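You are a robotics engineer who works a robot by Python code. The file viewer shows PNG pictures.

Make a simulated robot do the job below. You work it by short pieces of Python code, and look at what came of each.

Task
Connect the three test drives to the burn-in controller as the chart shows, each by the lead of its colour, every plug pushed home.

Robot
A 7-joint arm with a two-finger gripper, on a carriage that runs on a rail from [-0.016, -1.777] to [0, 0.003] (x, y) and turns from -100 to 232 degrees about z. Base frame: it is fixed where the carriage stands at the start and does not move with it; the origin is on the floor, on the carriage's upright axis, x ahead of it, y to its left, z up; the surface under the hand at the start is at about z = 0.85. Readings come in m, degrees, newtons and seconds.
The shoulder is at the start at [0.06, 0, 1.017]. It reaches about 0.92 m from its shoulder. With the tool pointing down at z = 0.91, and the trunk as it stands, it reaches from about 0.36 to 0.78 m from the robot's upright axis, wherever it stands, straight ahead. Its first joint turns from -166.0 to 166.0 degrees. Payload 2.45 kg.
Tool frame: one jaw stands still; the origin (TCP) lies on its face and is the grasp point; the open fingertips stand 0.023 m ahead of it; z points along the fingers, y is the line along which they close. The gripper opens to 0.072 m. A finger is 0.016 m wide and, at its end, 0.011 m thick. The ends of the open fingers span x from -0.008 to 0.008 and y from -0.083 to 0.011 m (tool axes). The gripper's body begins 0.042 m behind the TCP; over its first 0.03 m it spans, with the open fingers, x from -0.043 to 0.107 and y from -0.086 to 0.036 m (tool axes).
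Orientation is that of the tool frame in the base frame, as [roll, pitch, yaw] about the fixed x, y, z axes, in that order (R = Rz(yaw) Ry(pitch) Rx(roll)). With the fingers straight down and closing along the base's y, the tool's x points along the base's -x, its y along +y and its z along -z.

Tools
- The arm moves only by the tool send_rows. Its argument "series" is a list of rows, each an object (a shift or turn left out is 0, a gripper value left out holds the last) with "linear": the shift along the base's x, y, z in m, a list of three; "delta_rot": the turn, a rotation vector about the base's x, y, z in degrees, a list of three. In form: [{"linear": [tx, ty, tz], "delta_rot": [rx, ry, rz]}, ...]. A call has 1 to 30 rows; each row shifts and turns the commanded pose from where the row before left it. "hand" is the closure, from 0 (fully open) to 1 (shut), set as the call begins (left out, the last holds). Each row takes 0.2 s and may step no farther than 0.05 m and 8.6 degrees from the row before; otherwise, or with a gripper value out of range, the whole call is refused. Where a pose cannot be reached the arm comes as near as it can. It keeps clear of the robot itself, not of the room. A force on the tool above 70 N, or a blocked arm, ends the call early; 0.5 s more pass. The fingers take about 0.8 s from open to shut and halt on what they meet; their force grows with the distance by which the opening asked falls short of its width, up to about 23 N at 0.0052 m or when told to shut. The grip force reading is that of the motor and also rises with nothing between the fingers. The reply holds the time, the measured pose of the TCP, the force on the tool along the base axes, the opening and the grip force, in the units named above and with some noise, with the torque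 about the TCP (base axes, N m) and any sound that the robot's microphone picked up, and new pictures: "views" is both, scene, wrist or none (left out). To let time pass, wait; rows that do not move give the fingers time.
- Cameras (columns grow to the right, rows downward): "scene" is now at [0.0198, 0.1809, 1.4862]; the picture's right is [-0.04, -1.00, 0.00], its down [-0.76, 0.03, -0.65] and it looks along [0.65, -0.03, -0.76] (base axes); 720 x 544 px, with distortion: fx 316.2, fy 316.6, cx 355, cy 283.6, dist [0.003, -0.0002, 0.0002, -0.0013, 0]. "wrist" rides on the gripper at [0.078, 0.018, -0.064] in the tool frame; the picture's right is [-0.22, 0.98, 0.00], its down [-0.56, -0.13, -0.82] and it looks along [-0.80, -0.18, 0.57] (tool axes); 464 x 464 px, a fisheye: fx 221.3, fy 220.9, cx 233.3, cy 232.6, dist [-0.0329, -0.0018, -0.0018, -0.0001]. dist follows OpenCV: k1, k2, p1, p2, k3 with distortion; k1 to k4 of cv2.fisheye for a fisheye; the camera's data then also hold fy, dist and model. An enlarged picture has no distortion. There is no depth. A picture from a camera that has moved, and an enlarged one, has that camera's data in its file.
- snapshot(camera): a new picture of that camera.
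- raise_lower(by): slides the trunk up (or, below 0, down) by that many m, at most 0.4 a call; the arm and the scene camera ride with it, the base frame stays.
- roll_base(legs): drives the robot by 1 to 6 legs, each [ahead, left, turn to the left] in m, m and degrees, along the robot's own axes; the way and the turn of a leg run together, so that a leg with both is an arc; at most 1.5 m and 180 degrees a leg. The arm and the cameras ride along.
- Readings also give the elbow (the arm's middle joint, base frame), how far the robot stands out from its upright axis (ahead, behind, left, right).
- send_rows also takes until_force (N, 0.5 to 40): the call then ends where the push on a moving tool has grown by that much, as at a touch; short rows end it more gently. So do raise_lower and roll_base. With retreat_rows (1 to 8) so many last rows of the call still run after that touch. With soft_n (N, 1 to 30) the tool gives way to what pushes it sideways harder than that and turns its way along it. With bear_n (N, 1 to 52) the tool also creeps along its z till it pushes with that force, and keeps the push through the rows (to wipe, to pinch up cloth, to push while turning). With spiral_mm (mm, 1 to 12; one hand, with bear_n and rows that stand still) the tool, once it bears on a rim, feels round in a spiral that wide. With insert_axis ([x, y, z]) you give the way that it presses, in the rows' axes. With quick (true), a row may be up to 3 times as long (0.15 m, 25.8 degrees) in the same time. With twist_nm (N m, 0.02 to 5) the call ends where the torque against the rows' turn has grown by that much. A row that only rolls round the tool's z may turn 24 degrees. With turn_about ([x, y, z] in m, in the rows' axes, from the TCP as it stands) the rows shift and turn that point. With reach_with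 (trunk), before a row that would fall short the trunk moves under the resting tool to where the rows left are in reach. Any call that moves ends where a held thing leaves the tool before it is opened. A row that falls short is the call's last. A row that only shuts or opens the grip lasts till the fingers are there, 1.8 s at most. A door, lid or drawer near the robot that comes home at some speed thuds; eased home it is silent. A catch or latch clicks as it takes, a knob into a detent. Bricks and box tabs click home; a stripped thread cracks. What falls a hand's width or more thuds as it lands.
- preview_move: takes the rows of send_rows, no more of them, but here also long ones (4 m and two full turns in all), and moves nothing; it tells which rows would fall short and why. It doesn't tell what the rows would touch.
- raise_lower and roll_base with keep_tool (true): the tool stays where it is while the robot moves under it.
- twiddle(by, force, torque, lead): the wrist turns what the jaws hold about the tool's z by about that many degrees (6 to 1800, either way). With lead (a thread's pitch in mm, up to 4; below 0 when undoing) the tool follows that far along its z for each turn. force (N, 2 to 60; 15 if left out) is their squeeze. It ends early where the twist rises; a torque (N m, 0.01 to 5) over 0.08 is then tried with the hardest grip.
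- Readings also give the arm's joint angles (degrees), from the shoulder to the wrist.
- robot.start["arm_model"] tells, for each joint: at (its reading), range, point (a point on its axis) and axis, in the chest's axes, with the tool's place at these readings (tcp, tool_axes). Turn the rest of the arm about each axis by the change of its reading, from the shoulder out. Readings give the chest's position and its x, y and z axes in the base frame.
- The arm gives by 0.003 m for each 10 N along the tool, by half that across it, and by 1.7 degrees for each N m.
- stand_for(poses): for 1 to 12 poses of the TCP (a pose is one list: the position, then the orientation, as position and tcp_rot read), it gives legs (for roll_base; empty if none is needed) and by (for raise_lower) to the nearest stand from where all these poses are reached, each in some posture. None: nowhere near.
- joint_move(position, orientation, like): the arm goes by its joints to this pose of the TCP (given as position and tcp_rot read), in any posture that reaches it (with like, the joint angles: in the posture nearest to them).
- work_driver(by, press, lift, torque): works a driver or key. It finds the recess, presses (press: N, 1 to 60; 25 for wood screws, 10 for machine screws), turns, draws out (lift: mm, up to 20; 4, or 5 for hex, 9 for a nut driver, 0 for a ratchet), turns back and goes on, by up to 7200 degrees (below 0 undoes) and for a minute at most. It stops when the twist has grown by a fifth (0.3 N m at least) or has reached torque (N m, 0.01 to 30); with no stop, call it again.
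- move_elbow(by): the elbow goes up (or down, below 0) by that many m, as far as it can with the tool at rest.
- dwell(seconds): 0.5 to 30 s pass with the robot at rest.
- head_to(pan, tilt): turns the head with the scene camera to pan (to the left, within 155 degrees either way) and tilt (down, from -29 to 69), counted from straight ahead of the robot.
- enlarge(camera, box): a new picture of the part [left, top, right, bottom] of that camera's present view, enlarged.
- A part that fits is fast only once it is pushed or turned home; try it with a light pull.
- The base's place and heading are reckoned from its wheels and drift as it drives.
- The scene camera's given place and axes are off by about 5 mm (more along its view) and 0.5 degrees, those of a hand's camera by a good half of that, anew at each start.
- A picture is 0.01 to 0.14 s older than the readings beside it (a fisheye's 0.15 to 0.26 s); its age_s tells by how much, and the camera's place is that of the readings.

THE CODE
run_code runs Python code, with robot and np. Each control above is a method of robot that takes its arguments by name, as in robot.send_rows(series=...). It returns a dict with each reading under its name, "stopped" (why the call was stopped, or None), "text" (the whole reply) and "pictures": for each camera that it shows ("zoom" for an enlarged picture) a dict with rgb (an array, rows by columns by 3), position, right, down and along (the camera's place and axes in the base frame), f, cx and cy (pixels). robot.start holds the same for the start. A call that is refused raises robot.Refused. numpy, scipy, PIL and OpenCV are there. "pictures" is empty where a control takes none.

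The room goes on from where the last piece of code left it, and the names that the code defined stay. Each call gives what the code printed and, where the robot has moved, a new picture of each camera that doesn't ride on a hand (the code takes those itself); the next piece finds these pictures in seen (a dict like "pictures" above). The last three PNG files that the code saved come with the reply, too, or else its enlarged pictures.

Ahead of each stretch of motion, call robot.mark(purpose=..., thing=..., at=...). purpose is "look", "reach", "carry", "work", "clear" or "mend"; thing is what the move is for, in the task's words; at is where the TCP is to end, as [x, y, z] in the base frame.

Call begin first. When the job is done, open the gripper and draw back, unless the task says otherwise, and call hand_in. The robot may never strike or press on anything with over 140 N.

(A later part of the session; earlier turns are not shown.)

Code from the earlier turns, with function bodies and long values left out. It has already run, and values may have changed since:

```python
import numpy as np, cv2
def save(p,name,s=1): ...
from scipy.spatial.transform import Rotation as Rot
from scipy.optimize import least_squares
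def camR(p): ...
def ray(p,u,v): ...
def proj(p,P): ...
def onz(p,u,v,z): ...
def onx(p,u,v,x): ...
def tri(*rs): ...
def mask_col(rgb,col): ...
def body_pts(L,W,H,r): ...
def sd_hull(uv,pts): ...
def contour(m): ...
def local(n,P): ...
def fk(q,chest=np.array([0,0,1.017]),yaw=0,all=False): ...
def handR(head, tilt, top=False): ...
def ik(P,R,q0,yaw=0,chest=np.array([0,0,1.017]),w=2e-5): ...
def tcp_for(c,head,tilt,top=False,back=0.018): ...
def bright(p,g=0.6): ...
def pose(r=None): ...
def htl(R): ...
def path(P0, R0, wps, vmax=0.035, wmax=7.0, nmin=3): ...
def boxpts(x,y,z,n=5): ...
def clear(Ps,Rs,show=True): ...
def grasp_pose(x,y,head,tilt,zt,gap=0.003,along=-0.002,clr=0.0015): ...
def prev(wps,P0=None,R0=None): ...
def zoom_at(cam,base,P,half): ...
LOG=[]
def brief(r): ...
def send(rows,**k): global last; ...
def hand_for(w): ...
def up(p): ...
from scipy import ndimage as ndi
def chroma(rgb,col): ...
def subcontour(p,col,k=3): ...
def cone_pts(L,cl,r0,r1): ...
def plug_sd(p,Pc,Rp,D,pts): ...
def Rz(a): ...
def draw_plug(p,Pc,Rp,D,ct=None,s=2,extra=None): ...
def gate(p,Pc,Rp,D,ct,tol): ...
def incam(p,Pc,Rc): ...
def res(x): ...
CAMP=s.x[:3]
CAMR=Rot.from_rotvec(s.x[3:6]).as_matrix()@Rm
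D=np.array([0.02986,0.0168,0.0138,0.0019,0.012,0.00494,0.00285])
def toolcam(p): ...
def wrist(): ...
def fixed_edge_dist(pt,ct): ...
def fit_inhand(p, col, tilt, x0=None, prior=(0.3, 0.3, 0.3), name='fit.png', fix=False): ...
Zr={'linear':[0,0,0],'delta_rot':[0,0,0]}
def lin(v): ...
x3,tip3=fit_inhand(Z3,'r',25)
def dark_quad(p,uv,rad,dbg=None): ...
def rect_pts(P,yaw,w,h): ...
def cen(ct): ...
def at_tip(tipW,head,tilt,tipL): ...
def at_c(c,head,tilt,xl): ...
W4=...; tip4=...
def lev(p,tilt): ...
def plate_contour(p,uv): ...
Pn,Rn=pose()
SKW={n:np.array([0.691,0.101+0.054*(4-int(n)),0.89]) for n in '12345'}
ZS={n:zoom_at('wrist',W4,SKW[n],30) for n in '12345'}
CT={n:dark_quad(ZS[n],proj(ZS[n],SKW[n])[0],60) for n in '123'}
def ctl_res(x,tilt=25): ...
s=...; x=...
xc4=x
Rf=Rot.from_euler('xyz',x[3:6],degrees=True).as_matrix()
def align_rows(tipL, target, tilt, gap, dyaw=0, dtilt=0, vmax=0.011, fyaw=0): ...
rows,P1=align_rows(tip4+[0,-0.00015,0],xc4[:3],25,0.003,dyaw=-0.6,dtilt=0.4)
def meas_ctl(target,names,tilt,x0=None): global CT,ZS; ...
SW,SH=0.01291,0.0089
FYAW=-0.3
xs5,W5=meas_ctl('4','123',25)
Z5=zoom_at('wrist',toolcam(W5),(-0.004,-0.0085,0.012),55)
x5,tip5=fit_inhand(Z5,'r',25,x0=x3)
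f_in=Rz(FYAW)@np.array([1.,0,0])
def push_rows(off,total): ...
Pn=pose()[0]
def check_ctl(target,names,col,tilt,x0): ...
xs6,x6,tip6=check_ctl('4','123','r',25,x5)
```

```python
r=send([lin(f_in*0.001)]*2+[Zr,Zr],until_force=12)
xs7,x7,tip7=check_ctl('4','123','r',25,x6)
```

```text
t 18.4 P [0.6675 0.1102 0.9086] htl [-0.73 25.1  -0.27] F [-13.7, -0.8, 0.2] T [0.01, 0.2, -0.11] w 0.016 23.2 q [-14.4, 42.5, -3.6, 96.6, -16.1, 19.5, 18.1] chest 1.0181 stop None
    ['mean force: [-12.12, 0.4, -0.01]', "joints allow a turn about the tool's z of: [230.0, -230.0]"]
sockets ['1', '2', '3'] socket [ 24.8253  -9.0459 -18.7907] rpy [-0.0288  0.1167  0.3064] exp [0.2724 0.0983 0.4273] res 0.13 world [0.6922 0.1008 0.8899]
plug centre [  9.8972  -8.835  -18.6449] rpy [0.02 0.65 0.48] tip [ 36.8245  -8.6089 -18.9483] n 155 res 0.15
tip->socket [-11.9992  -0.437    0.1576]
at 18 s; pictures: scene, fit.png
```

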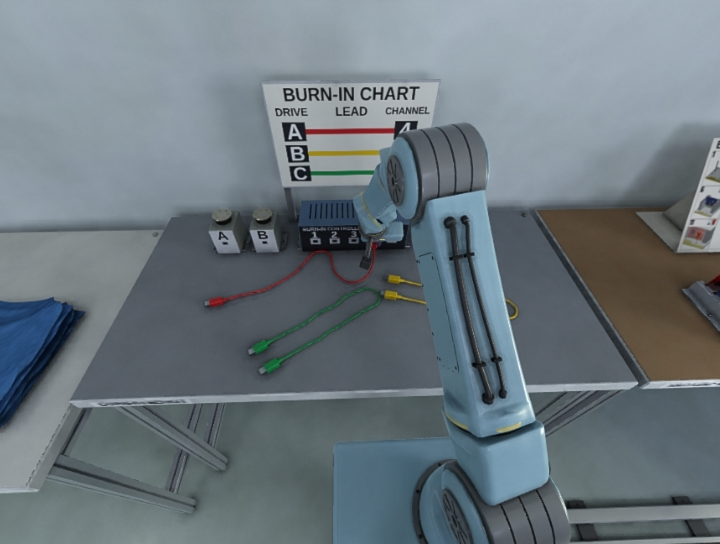

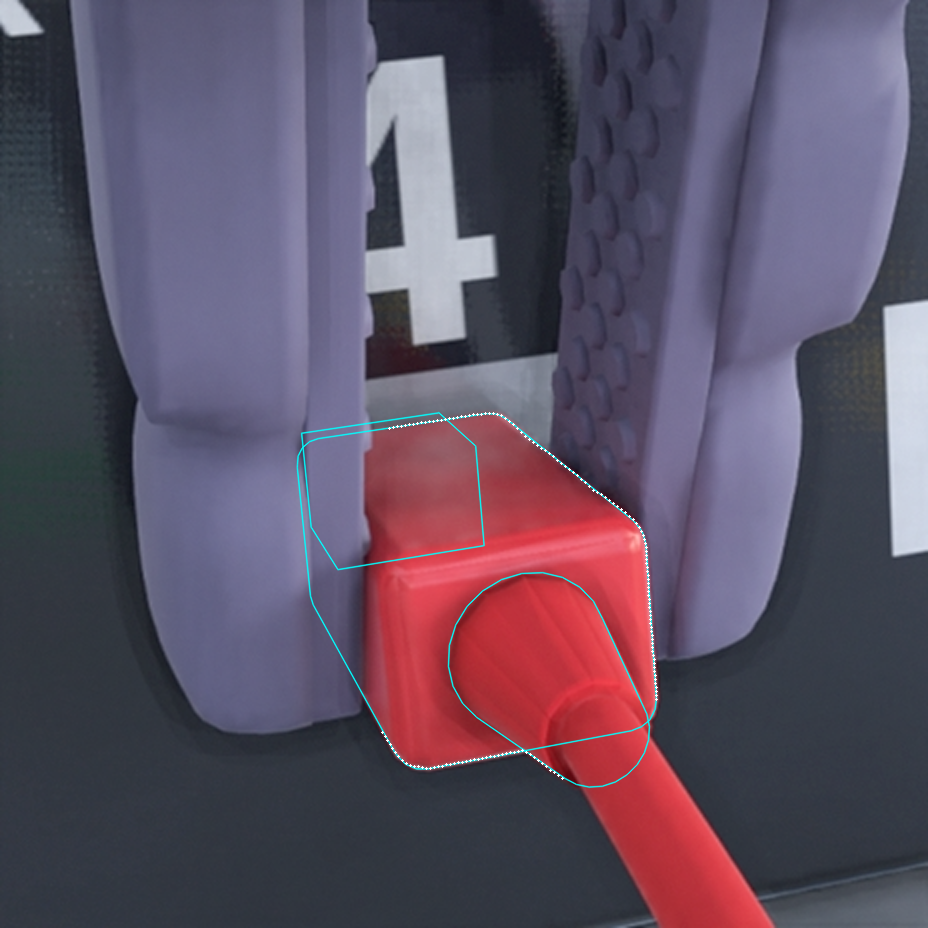

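```python
r=send([lin(f_in*0.001)]*2+[Zr,Zr],until_force=12)
xs8,x8,tip8=check_ctl('4','123','r',25,x7)
```

```text
t 19.4 P [0.6675 0.1104 0.9086] htl [-0.83 25.1  -0.27] F [-16.3, -1.6, 2.1] T [0.01, 0.19, -0.12] w 0.016 23.5 q [-14.6, 42.6, -3.8, 96.5, -16.1, 19.7, 18.2] chest 1.0181 stop None
    ['mean force: [-16.89, -1.52, 2.72]', "joints allow a turn about the tool's z of: [230.0, -230.0]"]
sockets ['1', '2', '3'] socket [ 24.9413  -9.1071 -18.9352] rpy [ 0.1328 -0.2414  0.554 ] exp [0.2726 0.0978 0.5273] res 0.1 world [0.6923 0.1008 0.8898]
plug centre [  9.9109  -8.863  -18.6492] rpy [0.02 0.64 0.48] tip [ 36.8382  -8.6379 -18.9503] n 155 res 0.15
tip->socket [-11.8969  -0.4692   0.0151]
at 19 s; pictures: scene, fit.png
```

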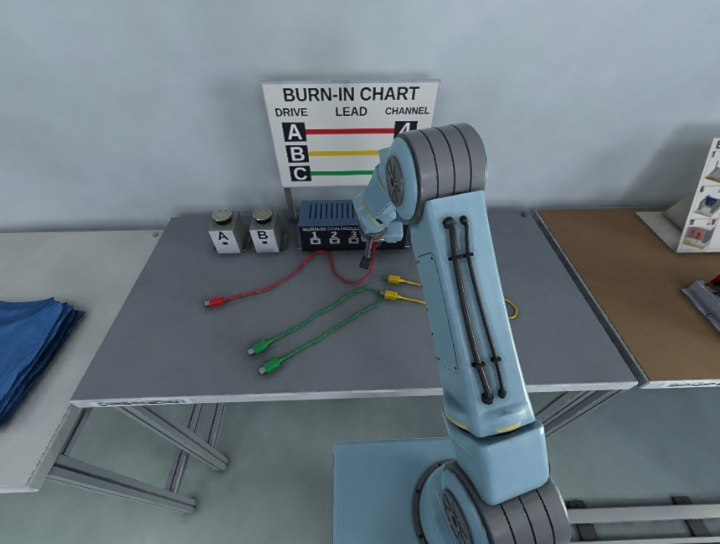

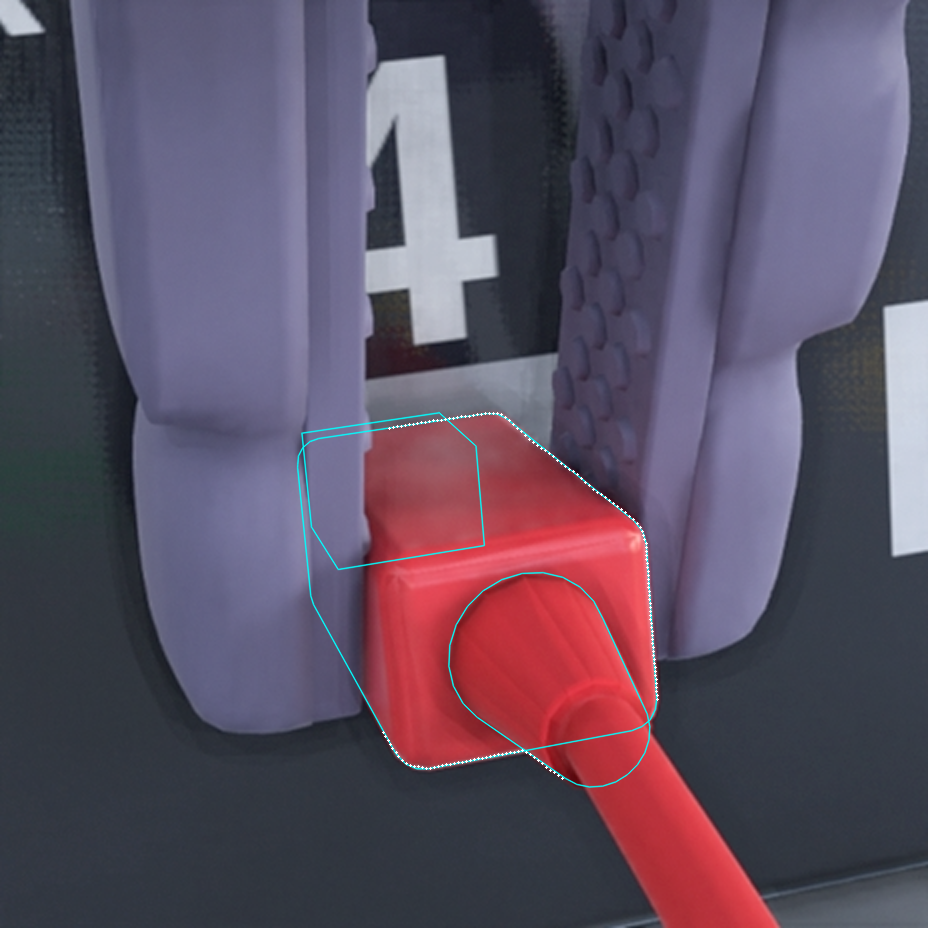

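```python
r=send([lin(-f_in*0.003),lin(-f_in*0.003),lin(-f_in*0.0015),lin(-f_in*0.001),Zr,Zr,Zr])
xs9,x9,tip9=check_ctl('4','123','r',25,x8)
S=robot.snapshot(camera='scene')['pictures']['scene']
zr2=robot.enlarge(camera='scene',box=[190,275,250,325])['pictures']['zoom'];save(zr2,'zr2.png')
```

```text
t 20.9 P [0.6672 0.1101 0.9082] htl [-0.53 26.   -0.27] F [4.3, 0.0, 0.3] T [0.02, -0.06, 0.03] w 0.016 23.3 q [-14.7, 42.2, -4.1, 97.5, -15.9, 17.9, 18.6] chest 1.0158 stop None
    ['mean force: [4.81, -0.32, -0.44]', "joints allow a turn about the tool's z of: [230.0, -230.0]"]
sockets ['1', '2', '3'] socket [ 24.6609  -9.0939 -18.7557] rpy [0.0107 0.7968 0.0407] exp [0.2737 0.9992 0.2315] res 0.11 world [0.6921 0.1007 0.8899]
plug centre [  9.8943  -8.8331 -18.642 ] rpy [-0.02  0.63  0.49] tip [ 36.8217  -8.6032 -18.9374] n 155 res 0.15
tip->socket [-12.1607  -0.4907   0.1817]
at 21 s; pictures: scene, fit.png, zr2.png
```

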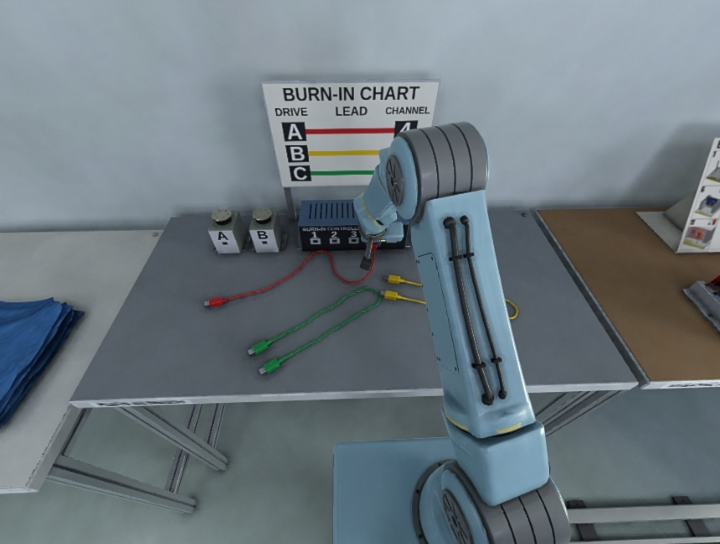

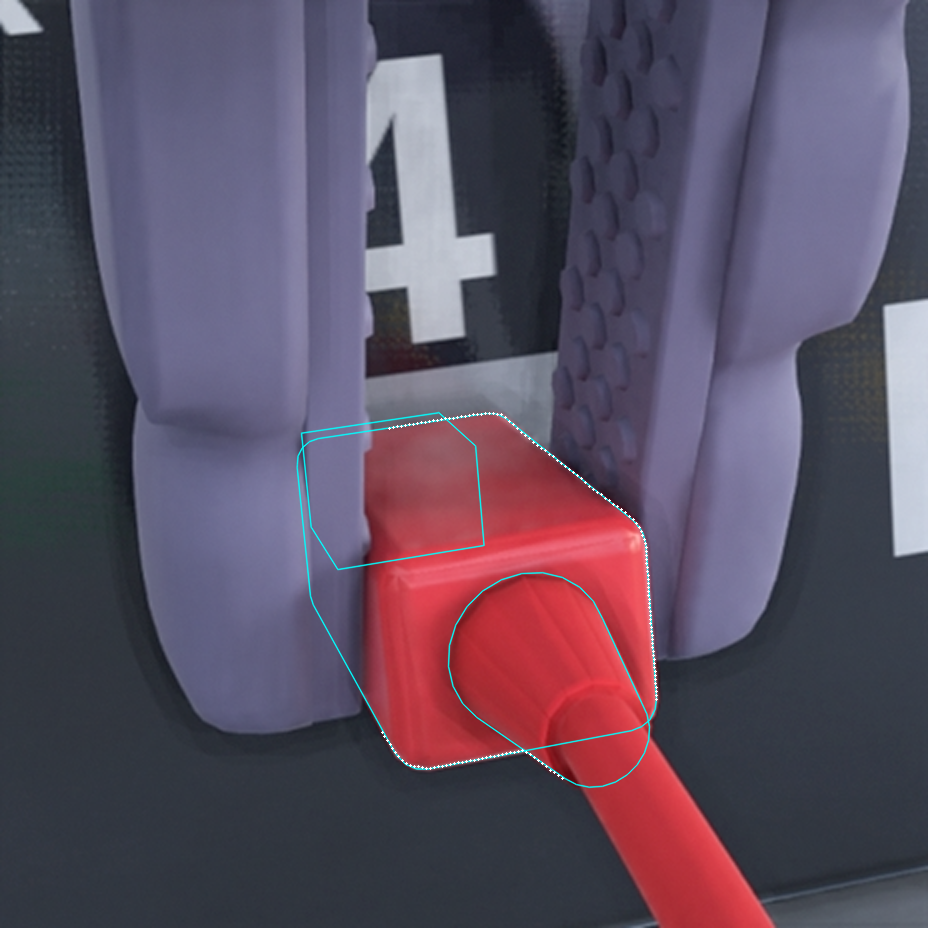

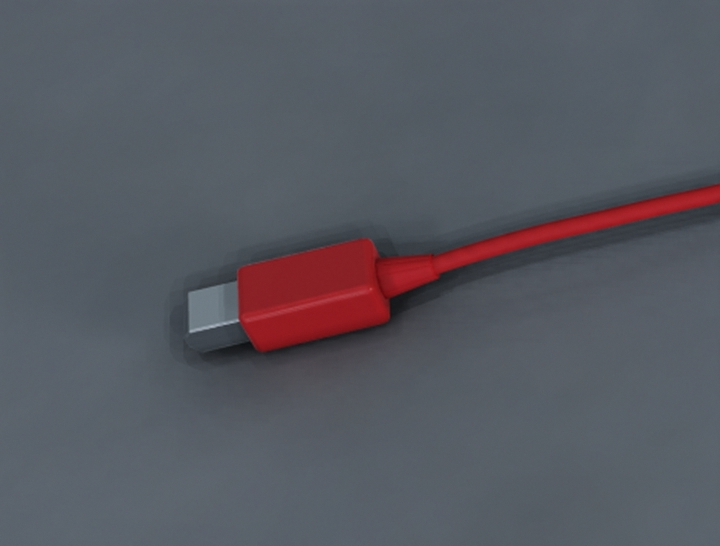

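```python
ZT=0.8497
def fit_table(p,col,P,head,z=None,name=None,free=False,rad=0.04):
    ct=subcontour(p,col);z=ZT+0.007 if z is None else z
    c=proj(p,[P[0],P[1],z])[0];ct=ct[np.linalg.norm(ct-c,axis=1)<rad*p['f']/np.linalg.norm(np.r_[P[:2],z]-p['position'])]
    px=p['f']/np.linalg.norm(np.r_[P[:2],z]-p['position'])*0.001
    x=np.array([P[0],P[1],z,head],float)
    for tol,sc in ((9,2),(5,1),(2.5,.5),(1,.2),(.6,.15)):
        g=gate(p,x[:3],Rz(x[3]),D,ct,tol*px)
        w=(2e2 if (free and tol<3) else 1e6)
        s=least_squares(lambda x:np.r_[plug_sd(p,x[:3],Rz(x[3]),D,g),w*(x[2]-z)],x,loss='soft_l1',f_scale=sc*px,x_scale=[1e-3]*3+[1]);x=s.x
    print('plug',x,'n',len(g),'res',round(float(np.median(abs(s.fun))),2))
    if name:
        im=draw_plug(p,x[:3],Rz(x[3]),D,g,s=2 if p['rgb'].shape[1]==464 else 1);save(up(im) if p['rgb'].shape[1]==464 else im,name)
    return x
xr=fit_table(zr2,'r',onz(zr2,314,295,0.857),103,name='fs.png')
def fwd(h): return np.array([np.cos(np.radians(h)),np.sin(np.radians(h)),0])
def hover(G,h,up_=0.045,back=0.012): return (G[0]+[0,0,up_]-back*fwd(h),G[1])
def release_rows(nxt,unload=0.0017,rise=0.07,vmax=0.035,mids=()):
    P,R=pose();h=htl(R)[0]
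    pre=[lin(fwd(h)*unload),Zr,lin(R[:,1]*0.0025)]
    P=P+R[:,1]*0.0025
    rows,Ps,Rs=path(P,R,[(P+[0,0,0.025]-0.012*fwd(h),R),(P+[0,0,rise]-0.04*fwd(h),R)]+list(mids)+[nxt],vmax=vmax)
    return pre,rows,Ps,Rs
TL=34
G=grasp_pose(xr[0]-0.001,xr[1]+0.005,xr[3],TL,ZT,along=-0.001);H=hover(G,xr[3])
mid=(np.array([0.54,0.40,0.985]),handR(75,31))
pre,rows,Ps,Rs=release_rows(H,mids=[mid]);cl=clear(Ps,Rs);print(len(rows),cl,clear([G[0]],[G[1]]))
t=robot.preview_move(series=pre+rows)['text'];print(t)
```

```text
plug [  0.514    0.5061   0.8567 105.2715] n 245 res 0.43
20 [(('fing', 'ctl'), 0.0054), (('body', 'ctl'), 0.0241), (('fing', 'table'), 0.034), (('flange', 'ctl'), 0.0519), (('cam', 'table'), 0.063)] [(('fing', 'table'), 0.0012), (('cam', 'table'), 0.018), (('body', 'table'), 0.0478), (('flange', 'table'), 0.0623), (('body', 'B'), 0.087)]
every row is in reach
at 21 s; pictures: scene, fs.png
```

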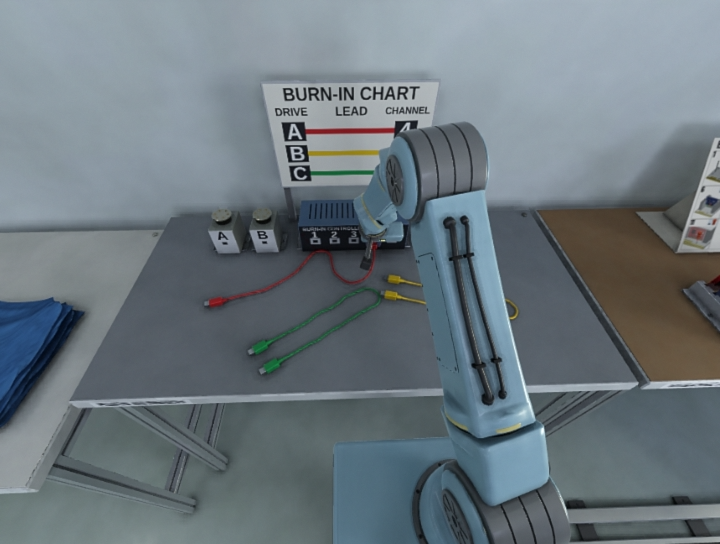

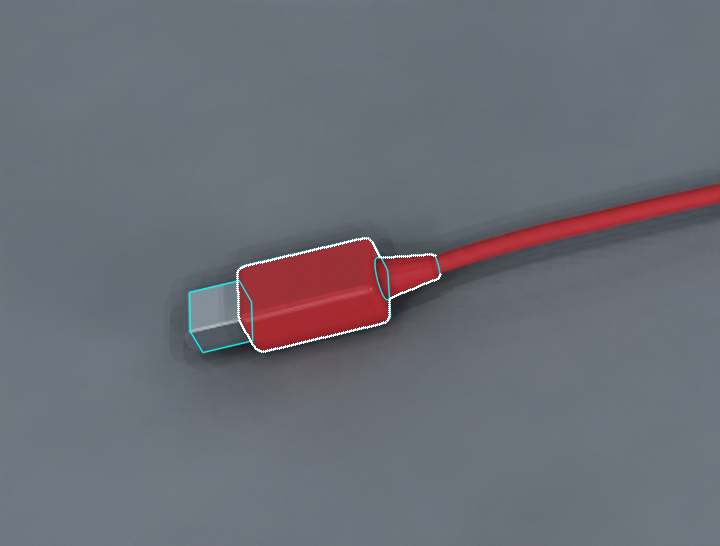

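```python
def let_go(thing,unload=0.0017,w=0.030):
    P,R=pose();h=htl(R)[0]
    pre=[lin(fwd(h)*unload),Zr,lin(R[:,1]*0.0025)]
    mv=[lin(np.array([0,0,a])-b*fwd(h)) for a,b in((0.006,0.003),(0.014,0.008),(0.016,0.011))]
    end=P+R[:,1]*0.0025+[0,0,0.036]-0.022*fwd(h)
    robot.mark(purpose='clear',thing=thing,at=[float(a) for a in end])
    return send(pre+mv,hand=hand_for(w))
def go(wps,purpose,thing,at=None,vmax=0.035,wmax=7.0,minclr=0.012,skip=0,settle=2,P0=None,**k):
    P,R=pose() if P0 is None else P0
    rows,Ps,Rs=path(P,R,wps,vmax=vmax,wmax=wmax);cl=clear(Ps[skip:],Rs[skip:]);t=robot.preview_move(series=rows)['text']
    print(len(rows),'rows',cl[:3],t)
    assert 'every row' in t and len(rows)+settle<=30 and cl[0][1]>minclr
    robot.mark(purpose=purpose,thing=thing,at=[float(a) for a in (wps[-1][0] if at is None else at)])
    r=send(rows+[Zr]*settle,**k);print('goal',wps[-1][0],np.round(htl(wps[-1][1]),2));return r
def true_cam(p,P,R): return incam(p,P+R@CAMP,R@CAMR)
def look_plug(col,P,h,half=42):
    # plug pose from the wrist picture, in the frame of the present pose reading
    W=wrist();Pn,Rn=pose()
    Z=zoom_at('wrist',W,(P[0],P[1],ZT+0.007),half)
    return fit_table(true_cam(Z,Pn,Rn),col,P,h,name='fp.png',free=True),W
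TL=35
G=grasp_pose(xr[0]-0.001,xr[1]+0.005,xr[3],TL,ZT,along=-0.001);H=hover(G,xr[3])
let_go('red plug in channel 4')
P,R=pose()
r=go([(P+[-0.03,0.03,0.035],handR(10,27)),mid,H],'reach','red lead, plug for drive A',at=G[0])
xw,W=look_plug('r',xr[:2]+[-0.001,0.005],xr[3])
```

```text
t 22.6 P [0.6469 0.1132 0.9442] htl [-0.39 25.4  -0.18] F [-0.2, 0.3, -1.7] T [-0.02, 0.0, 0.0] w 0.0297 0.0 q [-15.6, 36.8, -4.1, 100.7, -16.4, 21.0, 17.8] chest 1.0157 stop None
    ["joints allow a turn about the tool's z of: [230.0, -230.0]"]
18 rows [(('fing', 'ctl'), 0.0259), (('fing', 'table'), 0.0462), (('cam', 'table'), 0.0611)] every row is in reach
t 26.8 P [0.5074 0.4839 0.9179] htl [105.12  35.1    0.16] F [0.5, 0.7, 0.0] T [0.0, 0.01, 0.0] w 0.0297 0.0 q [-11.1, 62.6, 54.5, 79.6, -34.6, 44.2, -62.6] chest 1.0165 stop None
    ['mean force: [0.1, -0.19, -0.39]', "joints allow a turn about the tool's z of: [300.0, -120.0]"]
goal [0.5088 0.4828 0.9196] [105.27  35.     0.  ]
plug [  0.5143   0.5114   0.8553 105.5292] n 259 res 0.25
at 27 s; pictures: scene, fp.png
```

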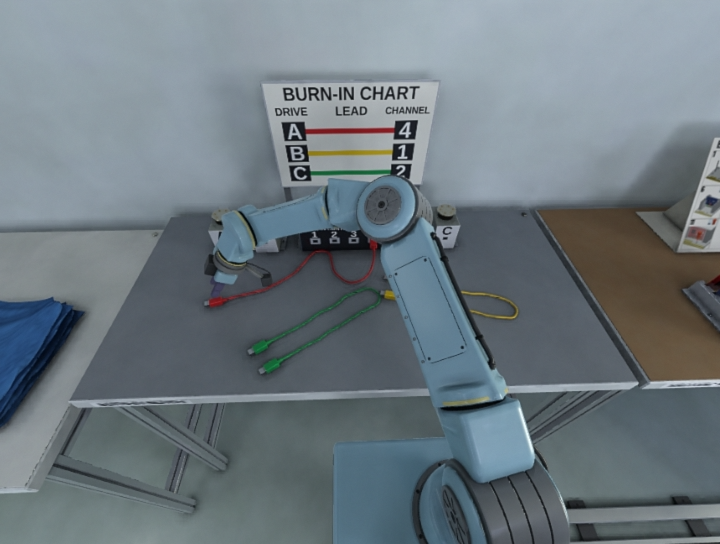

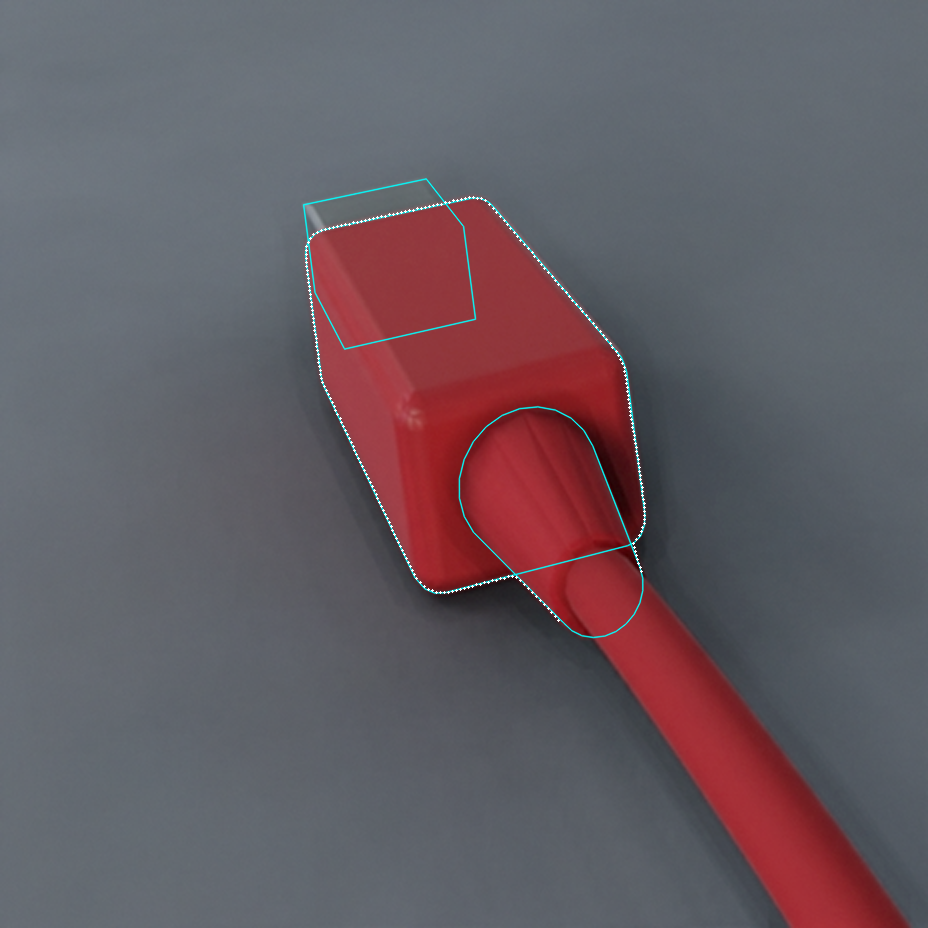

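```python
def grab(xw,tilt,col,thing,clr=0.0025,along=-0.001):
    G=grasp_pose(xw[0],xw[1],xw[3],tilt,xw[2]-0.007,gap=0.003,along=along,clr=clr)
    go([(G[0]+[0,0,0.016],G[1]),G],'reach',thing,vmax=0.016,minclr=-1,settle=1)
    r=send([lin(-G[1][:,1]*0.0027),Zr,Zr,Zr],hand=1.0)
    W=wrist();Z=zoom_at('wrist',toolcam(W),(-0.002,-0.0085,0.018),50)
    x0=np.r_[handR(0,tilt)@[0,-0.0088,0.023]+[-along,0,0.007-clr-0.008*np.sin(np.radians(tilt))],0,0,0]
    return fit_inhand(Z,col,tilt,x0=x0)
xh,tiph=grab(xw,35,'r','red lead, plug for drive A')
```

```text
5 rows [(('fing', 'table'), 0.0008), (('cam', 'table'), 0.0157), (('body', 'table'), 0.0466)] every row is in reach
t 28.2 P [0.5072 0.4946 0.8753] htl [105.63  34.9   -0.25] F [1.1, 0.3, -0.3] T [-0.02, -0.01, 0.01] w 0.0297 0.1 q [-13.2, 66.8, 52.5, 78.2, -35.5, 40.8, -62.7] chest 1.0166 stop None
    ["joints allow a turn about the tool's z of: [300.0, -120.0]"]
goal [0.5071 0.4946 0.8742] [105.53  35.     0.  ]
t 29.0 P [0.51   0.4947 0.8748] htl [105.63  34.9   -0.25] F [0.5, -0.3, 1.0] T [0.0, 0.03, 0.05] w 0.0161 23.2 q [-13.2, 67.0, 52.5, 77.6, -35.5, 41.2, -63.1] chest 1.0165 stop None
    ['mean force: [0.17, -0.07, 0.0]', "joints allow a turn about the tool's z of: [300.0, -120.0]"]
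plug centre [ 15.1291  -8.9423 -18.4177] rpy [-0.25 -0.15 -0.1 ] tip [ 42.0589  -8.9878 -18.3458] n 150 res 0.13
at 29 s; pictures: scene, fit.png
```

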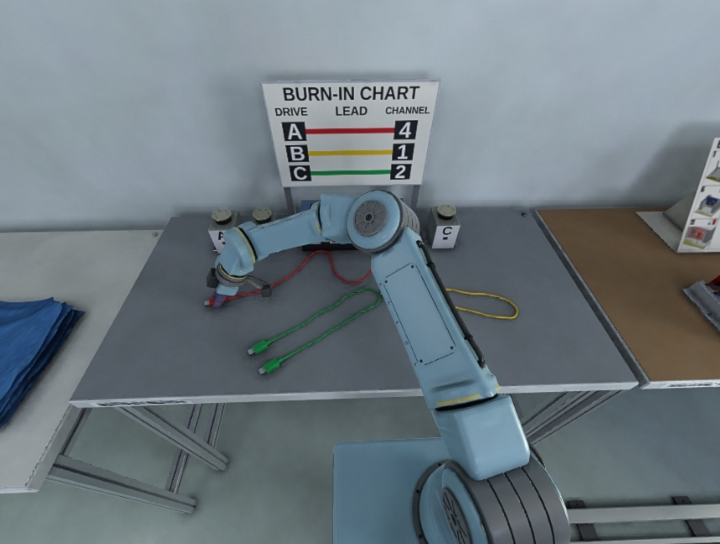

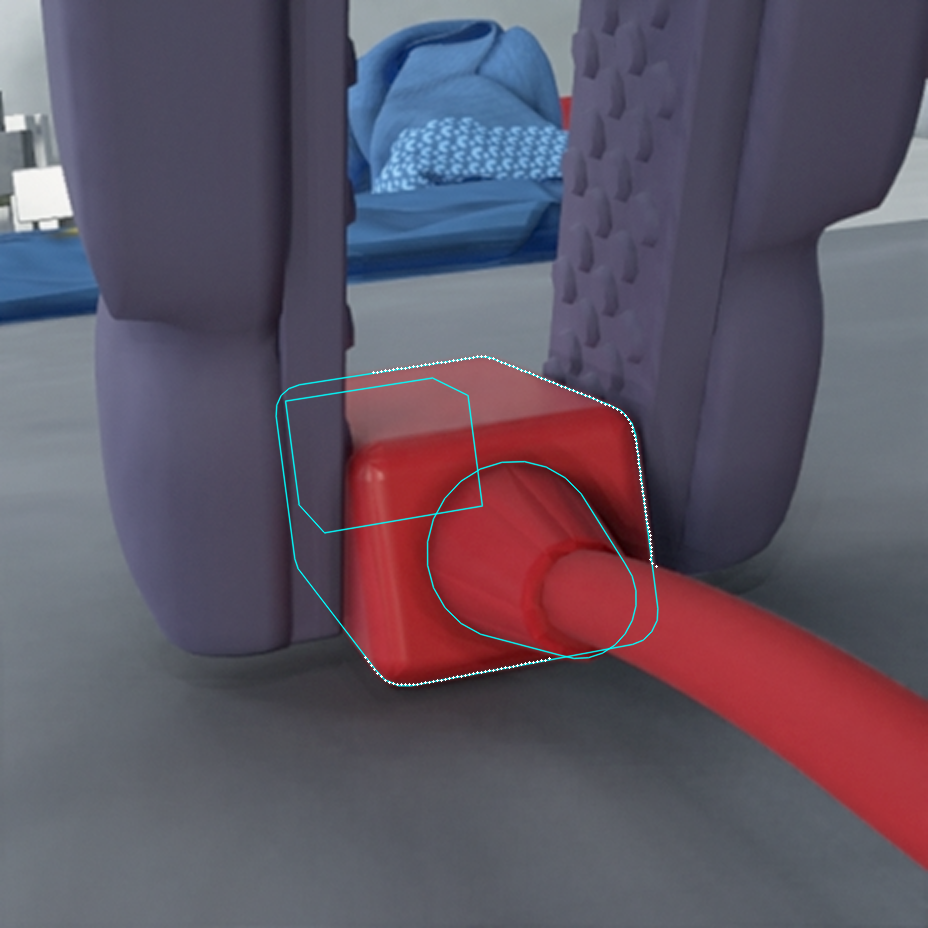

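```python
SKW['A']=np.array([0.6935,0.5145,0.8895]);SKW['B']=np.array([0.693,0.405,0.8895]);SKW['C']=np.array([0.691,-0.106,0.8895])
goal=at_tip(SKW['A']+[-0.025,-0.005,0.028],-0.3,35,tiph)
wps=[at_c((0.520,0.511,0.895),100,35,xh),at_c((0.575,0.515,0.935),48,35,xh),goal]
r=go(wps,'carry','red lead, plug for drive A',vmax=0.03,wmax=6.5,skip=3)
W=wrist();save(up(W),'w.png',2)
Z=zoom_at('wrist',toolcam(W),(-0.002,-0.0085,0.018),50);xh,tiph=fit_inhand(Z,'r',35,x0=xh)
ZA=zoom_at('wrist',W,SKW['A'],35);save(up(ZA),'za.png',2)
```

```text
19 rows [(('fing', 'A'), 0.0437), (('fing', 'table'), 0.0473), (('fing', 'B'), 0.0579)] every row is in reach
t 33.3 P [0.6256 0.5201 0.9347] htl [-0.36 35.1  -0.08] F [0.9, -1.1, -0.3] T [0.03, 0.0, 0.0] w 0.0161 22.7 q [-56.8, 64.6, -23.3, 48.3, -22.2, 53.6, 41.2] chest 1.0165 stop None
    ['mean force: [-0.1, -0.08, 0.02]', "joints allow a turn about the tool's z of: [160.0, -230.0]"]
goal [0.6265 0.5187 0.9358] [-0.3 35.   0. ]
plug centre [ 16.3922 -10.1515 -21.2151] rpy [ 0.05 10.03 -1.53] tip [ 42.9012 -10.8596 -25.9048] n 141 res 0.78
at 33 s; pictures: scene, w.png, fit.png, za.png
```

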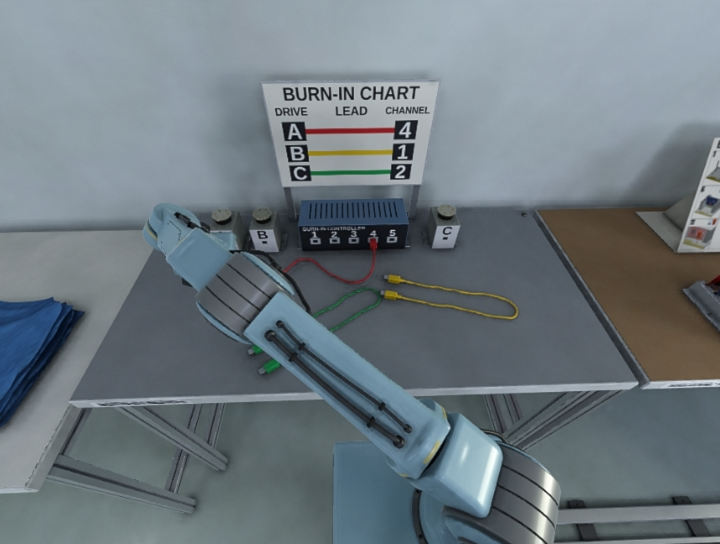

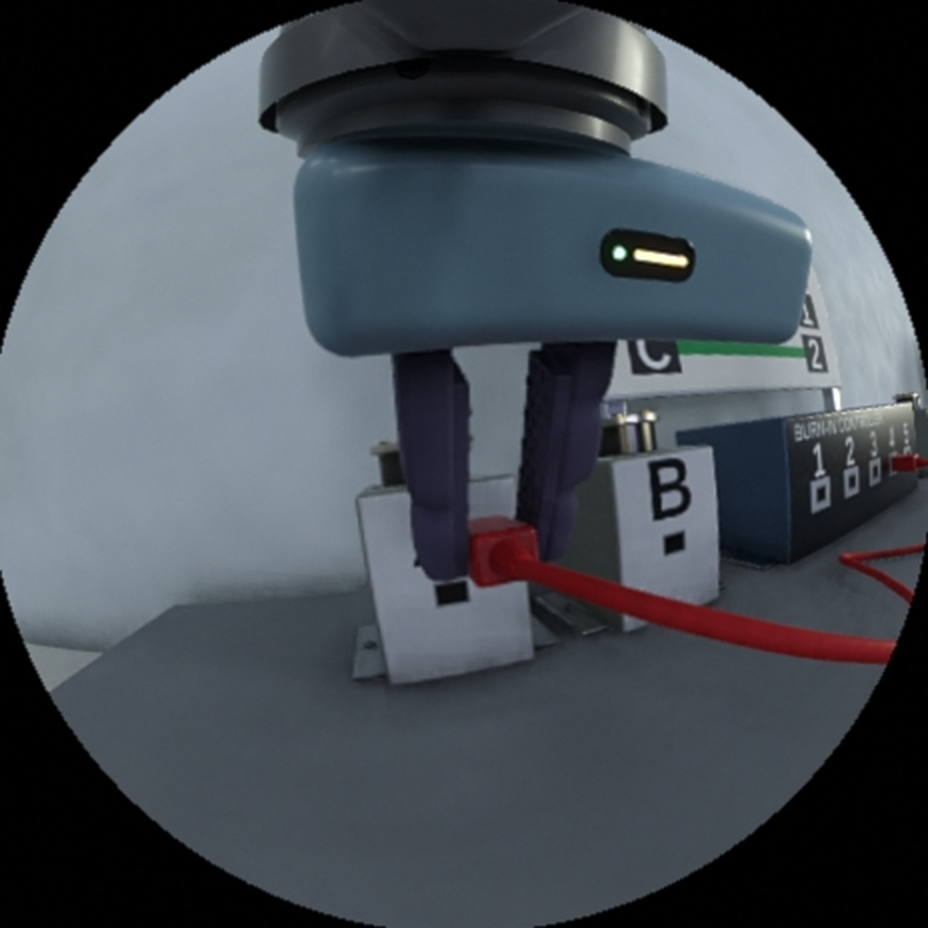

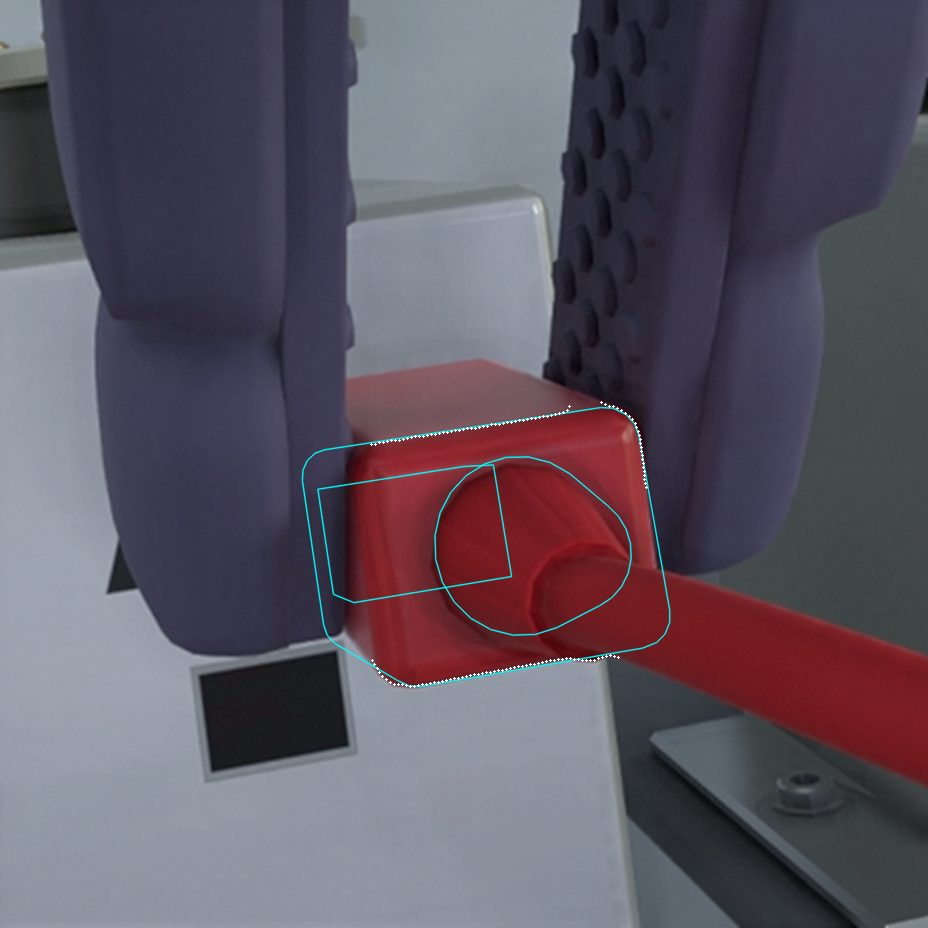

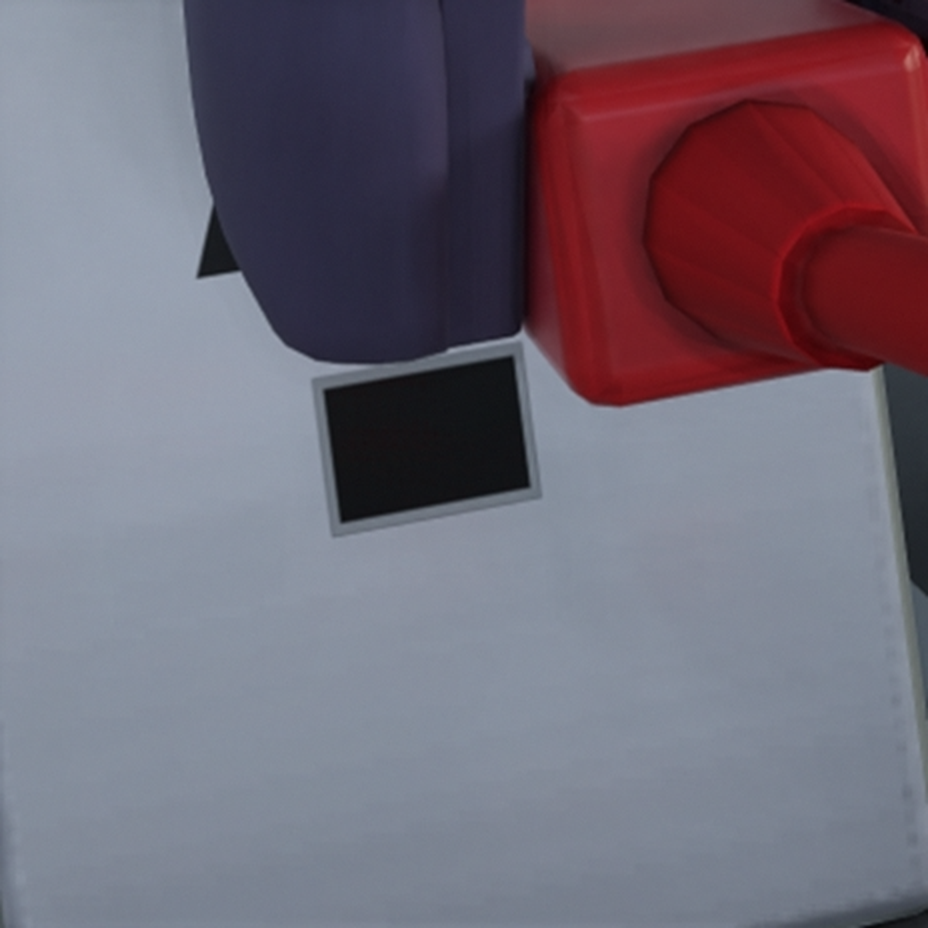

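```python
def mask_col(rgb,col):
    a=rgb.astype(float);r,g,b=a[...,0],a[...,1],a[...,2]
    if col=='r': return (r-np.maximum(g,b))>0.15*r+4
    if col=='g': return (g-np.maximum(r,b*0.97))>0.08*g+4
    if col=='y': return (np.minimum(r,g)-b)>0.15*r+4
xh0=np.array([0.01513,-0.00894,-0.01842,-0.25,-0.15,-0.1])
xh,tiph=fit_inhand(Z,'r',35,x0=xh0)
def meas_sock(Zs,n,tilt):
    Pn,Rn=pose();Rw=Rn@handR(0,tilt).T;pl=lev(Zs,tilt);Rf=Rw.T@Rz(FYAW)
    x=Rw.T@(SKW[n]-Pn);ct=dark_quad(Zs,proj(pl,x)[0],70)
    for sc in (10,0.5):
        s=least_squares(lambda x:sd_hull(proj(pl,rect_pts([0,0,0],0,SW,SH)@Rf.T+x),ct),x,loss='soft_l1',f_scale=sc,x_scale=1e-3);x=s.x
    print('socket',x*1000,'res',round(float(np.median(abs(s.fun))),2),'world',Pn+Rw@x);return x,Rf
xa,Rf=meas_sock(ZA,'A',35);print((xa-tiph)*1000)
ZF=zoom_at('wrist',W,SKW['A']+[0,0,0.003],70);save(up(ZF),'zf.png',2)
ZB=zoom_at('wrist',W,SKW['B'],30);xb,_=meas_sock(ZB,'B',35)
```

```text
plug centre [ 14.8281  -8.9224 -18.4556] rpy [ 0.27 -0.01  0.65] tip [ 41.7564  -8.6161 -18.4488] n 152 res 0.11
socket [ 70.3633  -2.7647 -46.6874] res 0.09 world [0.696  0.5168 0.8881]
[ 28.6069   5.8514 -28.2386]
socket [  70.945  -112.7043  -46.7041] res 0.08 world [0.6959 0.4069 0.8883]
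at 33 s; pictures: fit.png, zf.png
```

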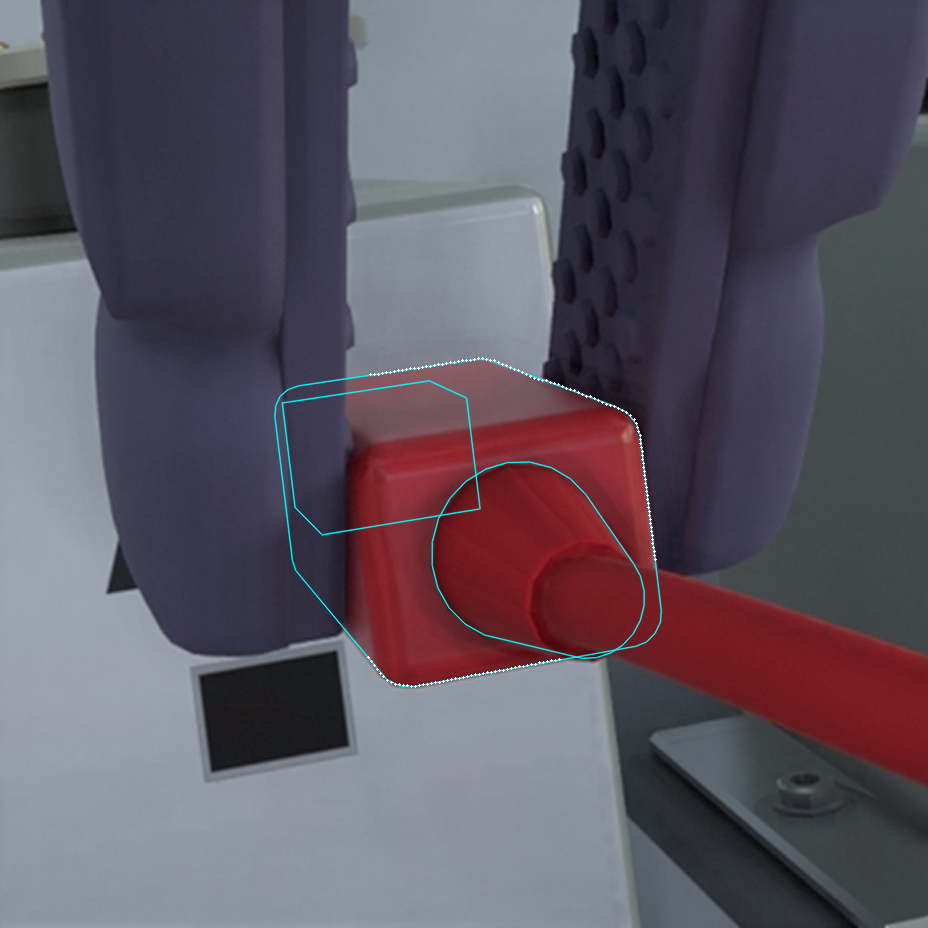

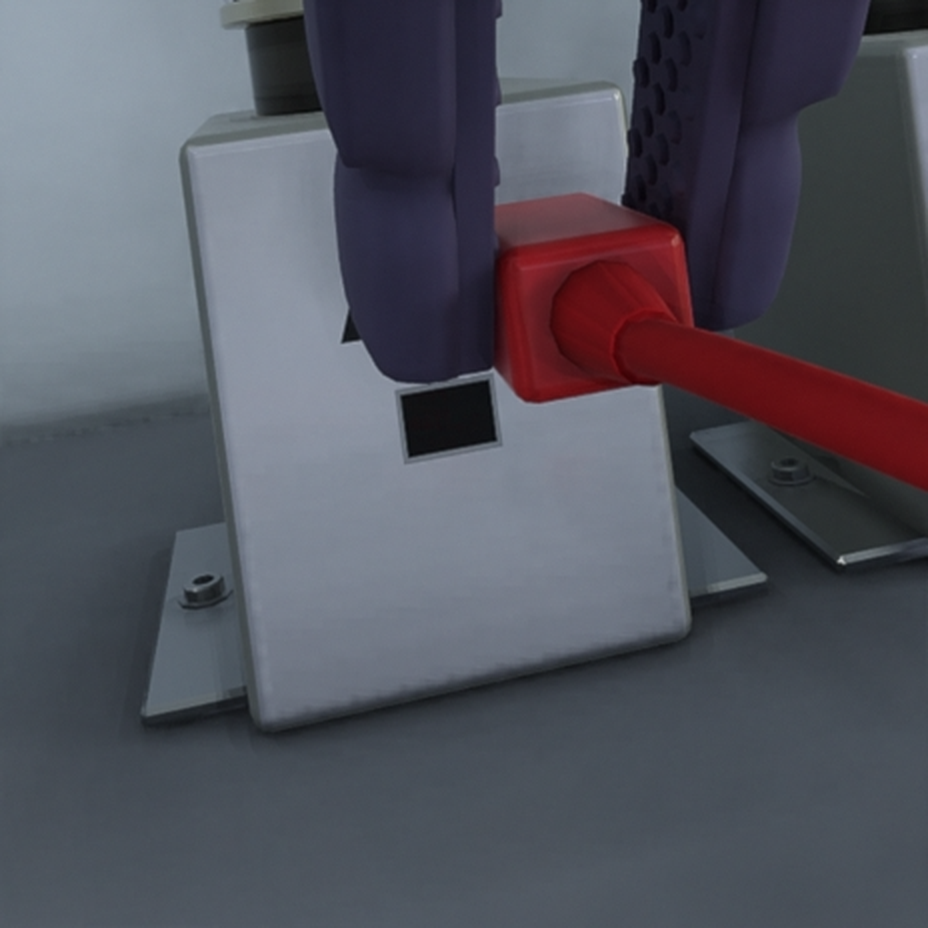

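```python
SKW['A']=np.array([0.6955,0.5168,0.8885]);SKW['B']=np.array([0.695,0.4068,0.8885]);FYAW=-0.35;f_in=fwd(FYAW)
refA=(ZF,xa.copy(),Rf.copy())
tipu=tiph+[0,-0.0002,0]
rows,P1=align_rows(tipu,xa,35,0.004,dyaw=-0.2,dtilt=0.0)
for ex in (0.016,0.023,0.028,0.034,0.04):
    print(ex,np.linalg.norm(P1+f_in*ex-handR(0,35)[:,2]*0.1816-[0.06,0,1.017]),robot.preview_move(series=rows+[lin(f_in*ex/4)]*4)['text'])
```

```text
0.016 0.7282256393679862 every row is in reach
0.023 0.7330393943108455 every row is in reach
0.028 0.7364992613879309 would fall short: row 10 (row 10: the arm is stretched; short by 0.004 m and 0.0 degrees; no clear posture reaches the last pose from here; it does with the tool turned by [17.0, -21.0, 12.0] degrees about the base axes; with reach_with the robot looks for a place from which the rows are in reach)
0.034 0.7406743225743658 would fall short: row 10 (row 10: the arm is stretched; short by 0.009 m and 0.0 degrees; no clear posture reaches the last pose from here; it does with the tool turned by [17.0, -21.0, 12.0] degrees about the base axes; with reach_with the robot looks for a place from which the rows are in reach)
0.04 0.7448743130334295 would fall short: row 9, 10 (row 9: the arm is stretched; short by 0.005 m and 0.0 degrees; no clear posture reaches the last pose from here; it does with the tool turned by [17.0, -21.0, 12.0] degrees about the base axes; with reach_with the robot looks for a place from which the rows are in reach)
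at 33 s; pictures: scene
```

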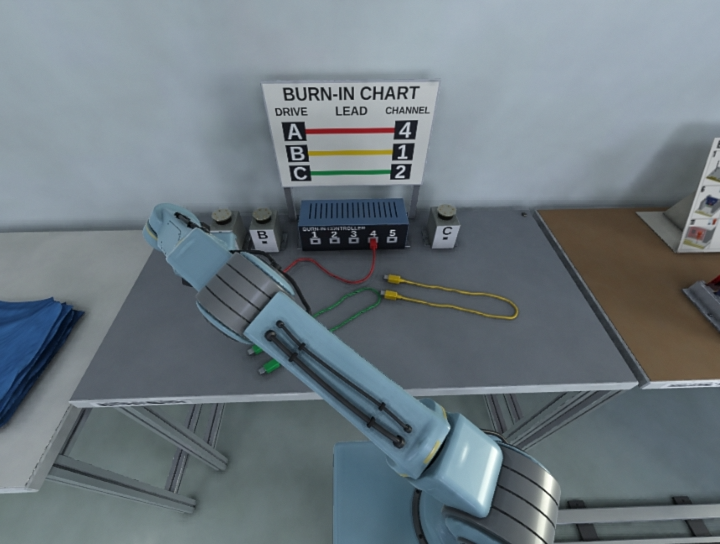

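```python
robot.mark(purpose='carry',thing='red lead, plug for drive A',at=[float(a) for a in P1])
r=robot.roll_base(legs=[[0,0,20]],keep_tool=True);last=r;LOG.append(r);brief(r);print(r['robot x, y, heading'],r['chest position'],r['head pan, tilt'])
W=wrist()
Z=zoom_at('wrist',toolcam(W),(-0.002,-0.0085,0.018),50);xh,tiph=fit_inhand(Z,'r',35,x0=xh)
ZA=zoom_at('wrist',W,SKW['A'],35);ZB=zoom_at('wrist',W,SKW['B'],30)
xa,Rf=meas_sock(ZA,'A',35);xb,_=meas_sock(ZB,'B',35);print((xa-tiph)*1000,(xb-xa)*1000)
```

```text
t 36.8 P [0.6274 0.5181 0.9355] htl [-0.34 35.    0.08] F [0.4, -0.5, -0.4] T [0.01, -0.01, 0.03] w 0.0161 22.8 q [-37.0, 62.4, -25.4, 54.1, -18.3, 48.9, 40.4] chest 1.0165 stop None
[-0.0013, -0.0004, 19.8] [0.0002, -0.001, 1.0165] [-2.6, 49.4]
plug centre [ 14.8841  -8.9485 -18.4671] rpy [ 0.25 -0.04  0.62] tip [ 41.8125  -8.6563 -18.447 ] n 151 res 0.1
socket [ 69.8051  -3.038  -46.7661] res 0.1 world [0.6972 0.5147 0.8887]
socket [  70.5107 -112.9708  -46.3995] res 0.09 world [0.6972 0.4048 0.8889]
[ 27.9925   5.6183 -28.3191] [   0.7056 -109.9328    0.3666]
at 37 s; pictures: scene, fit.png
```

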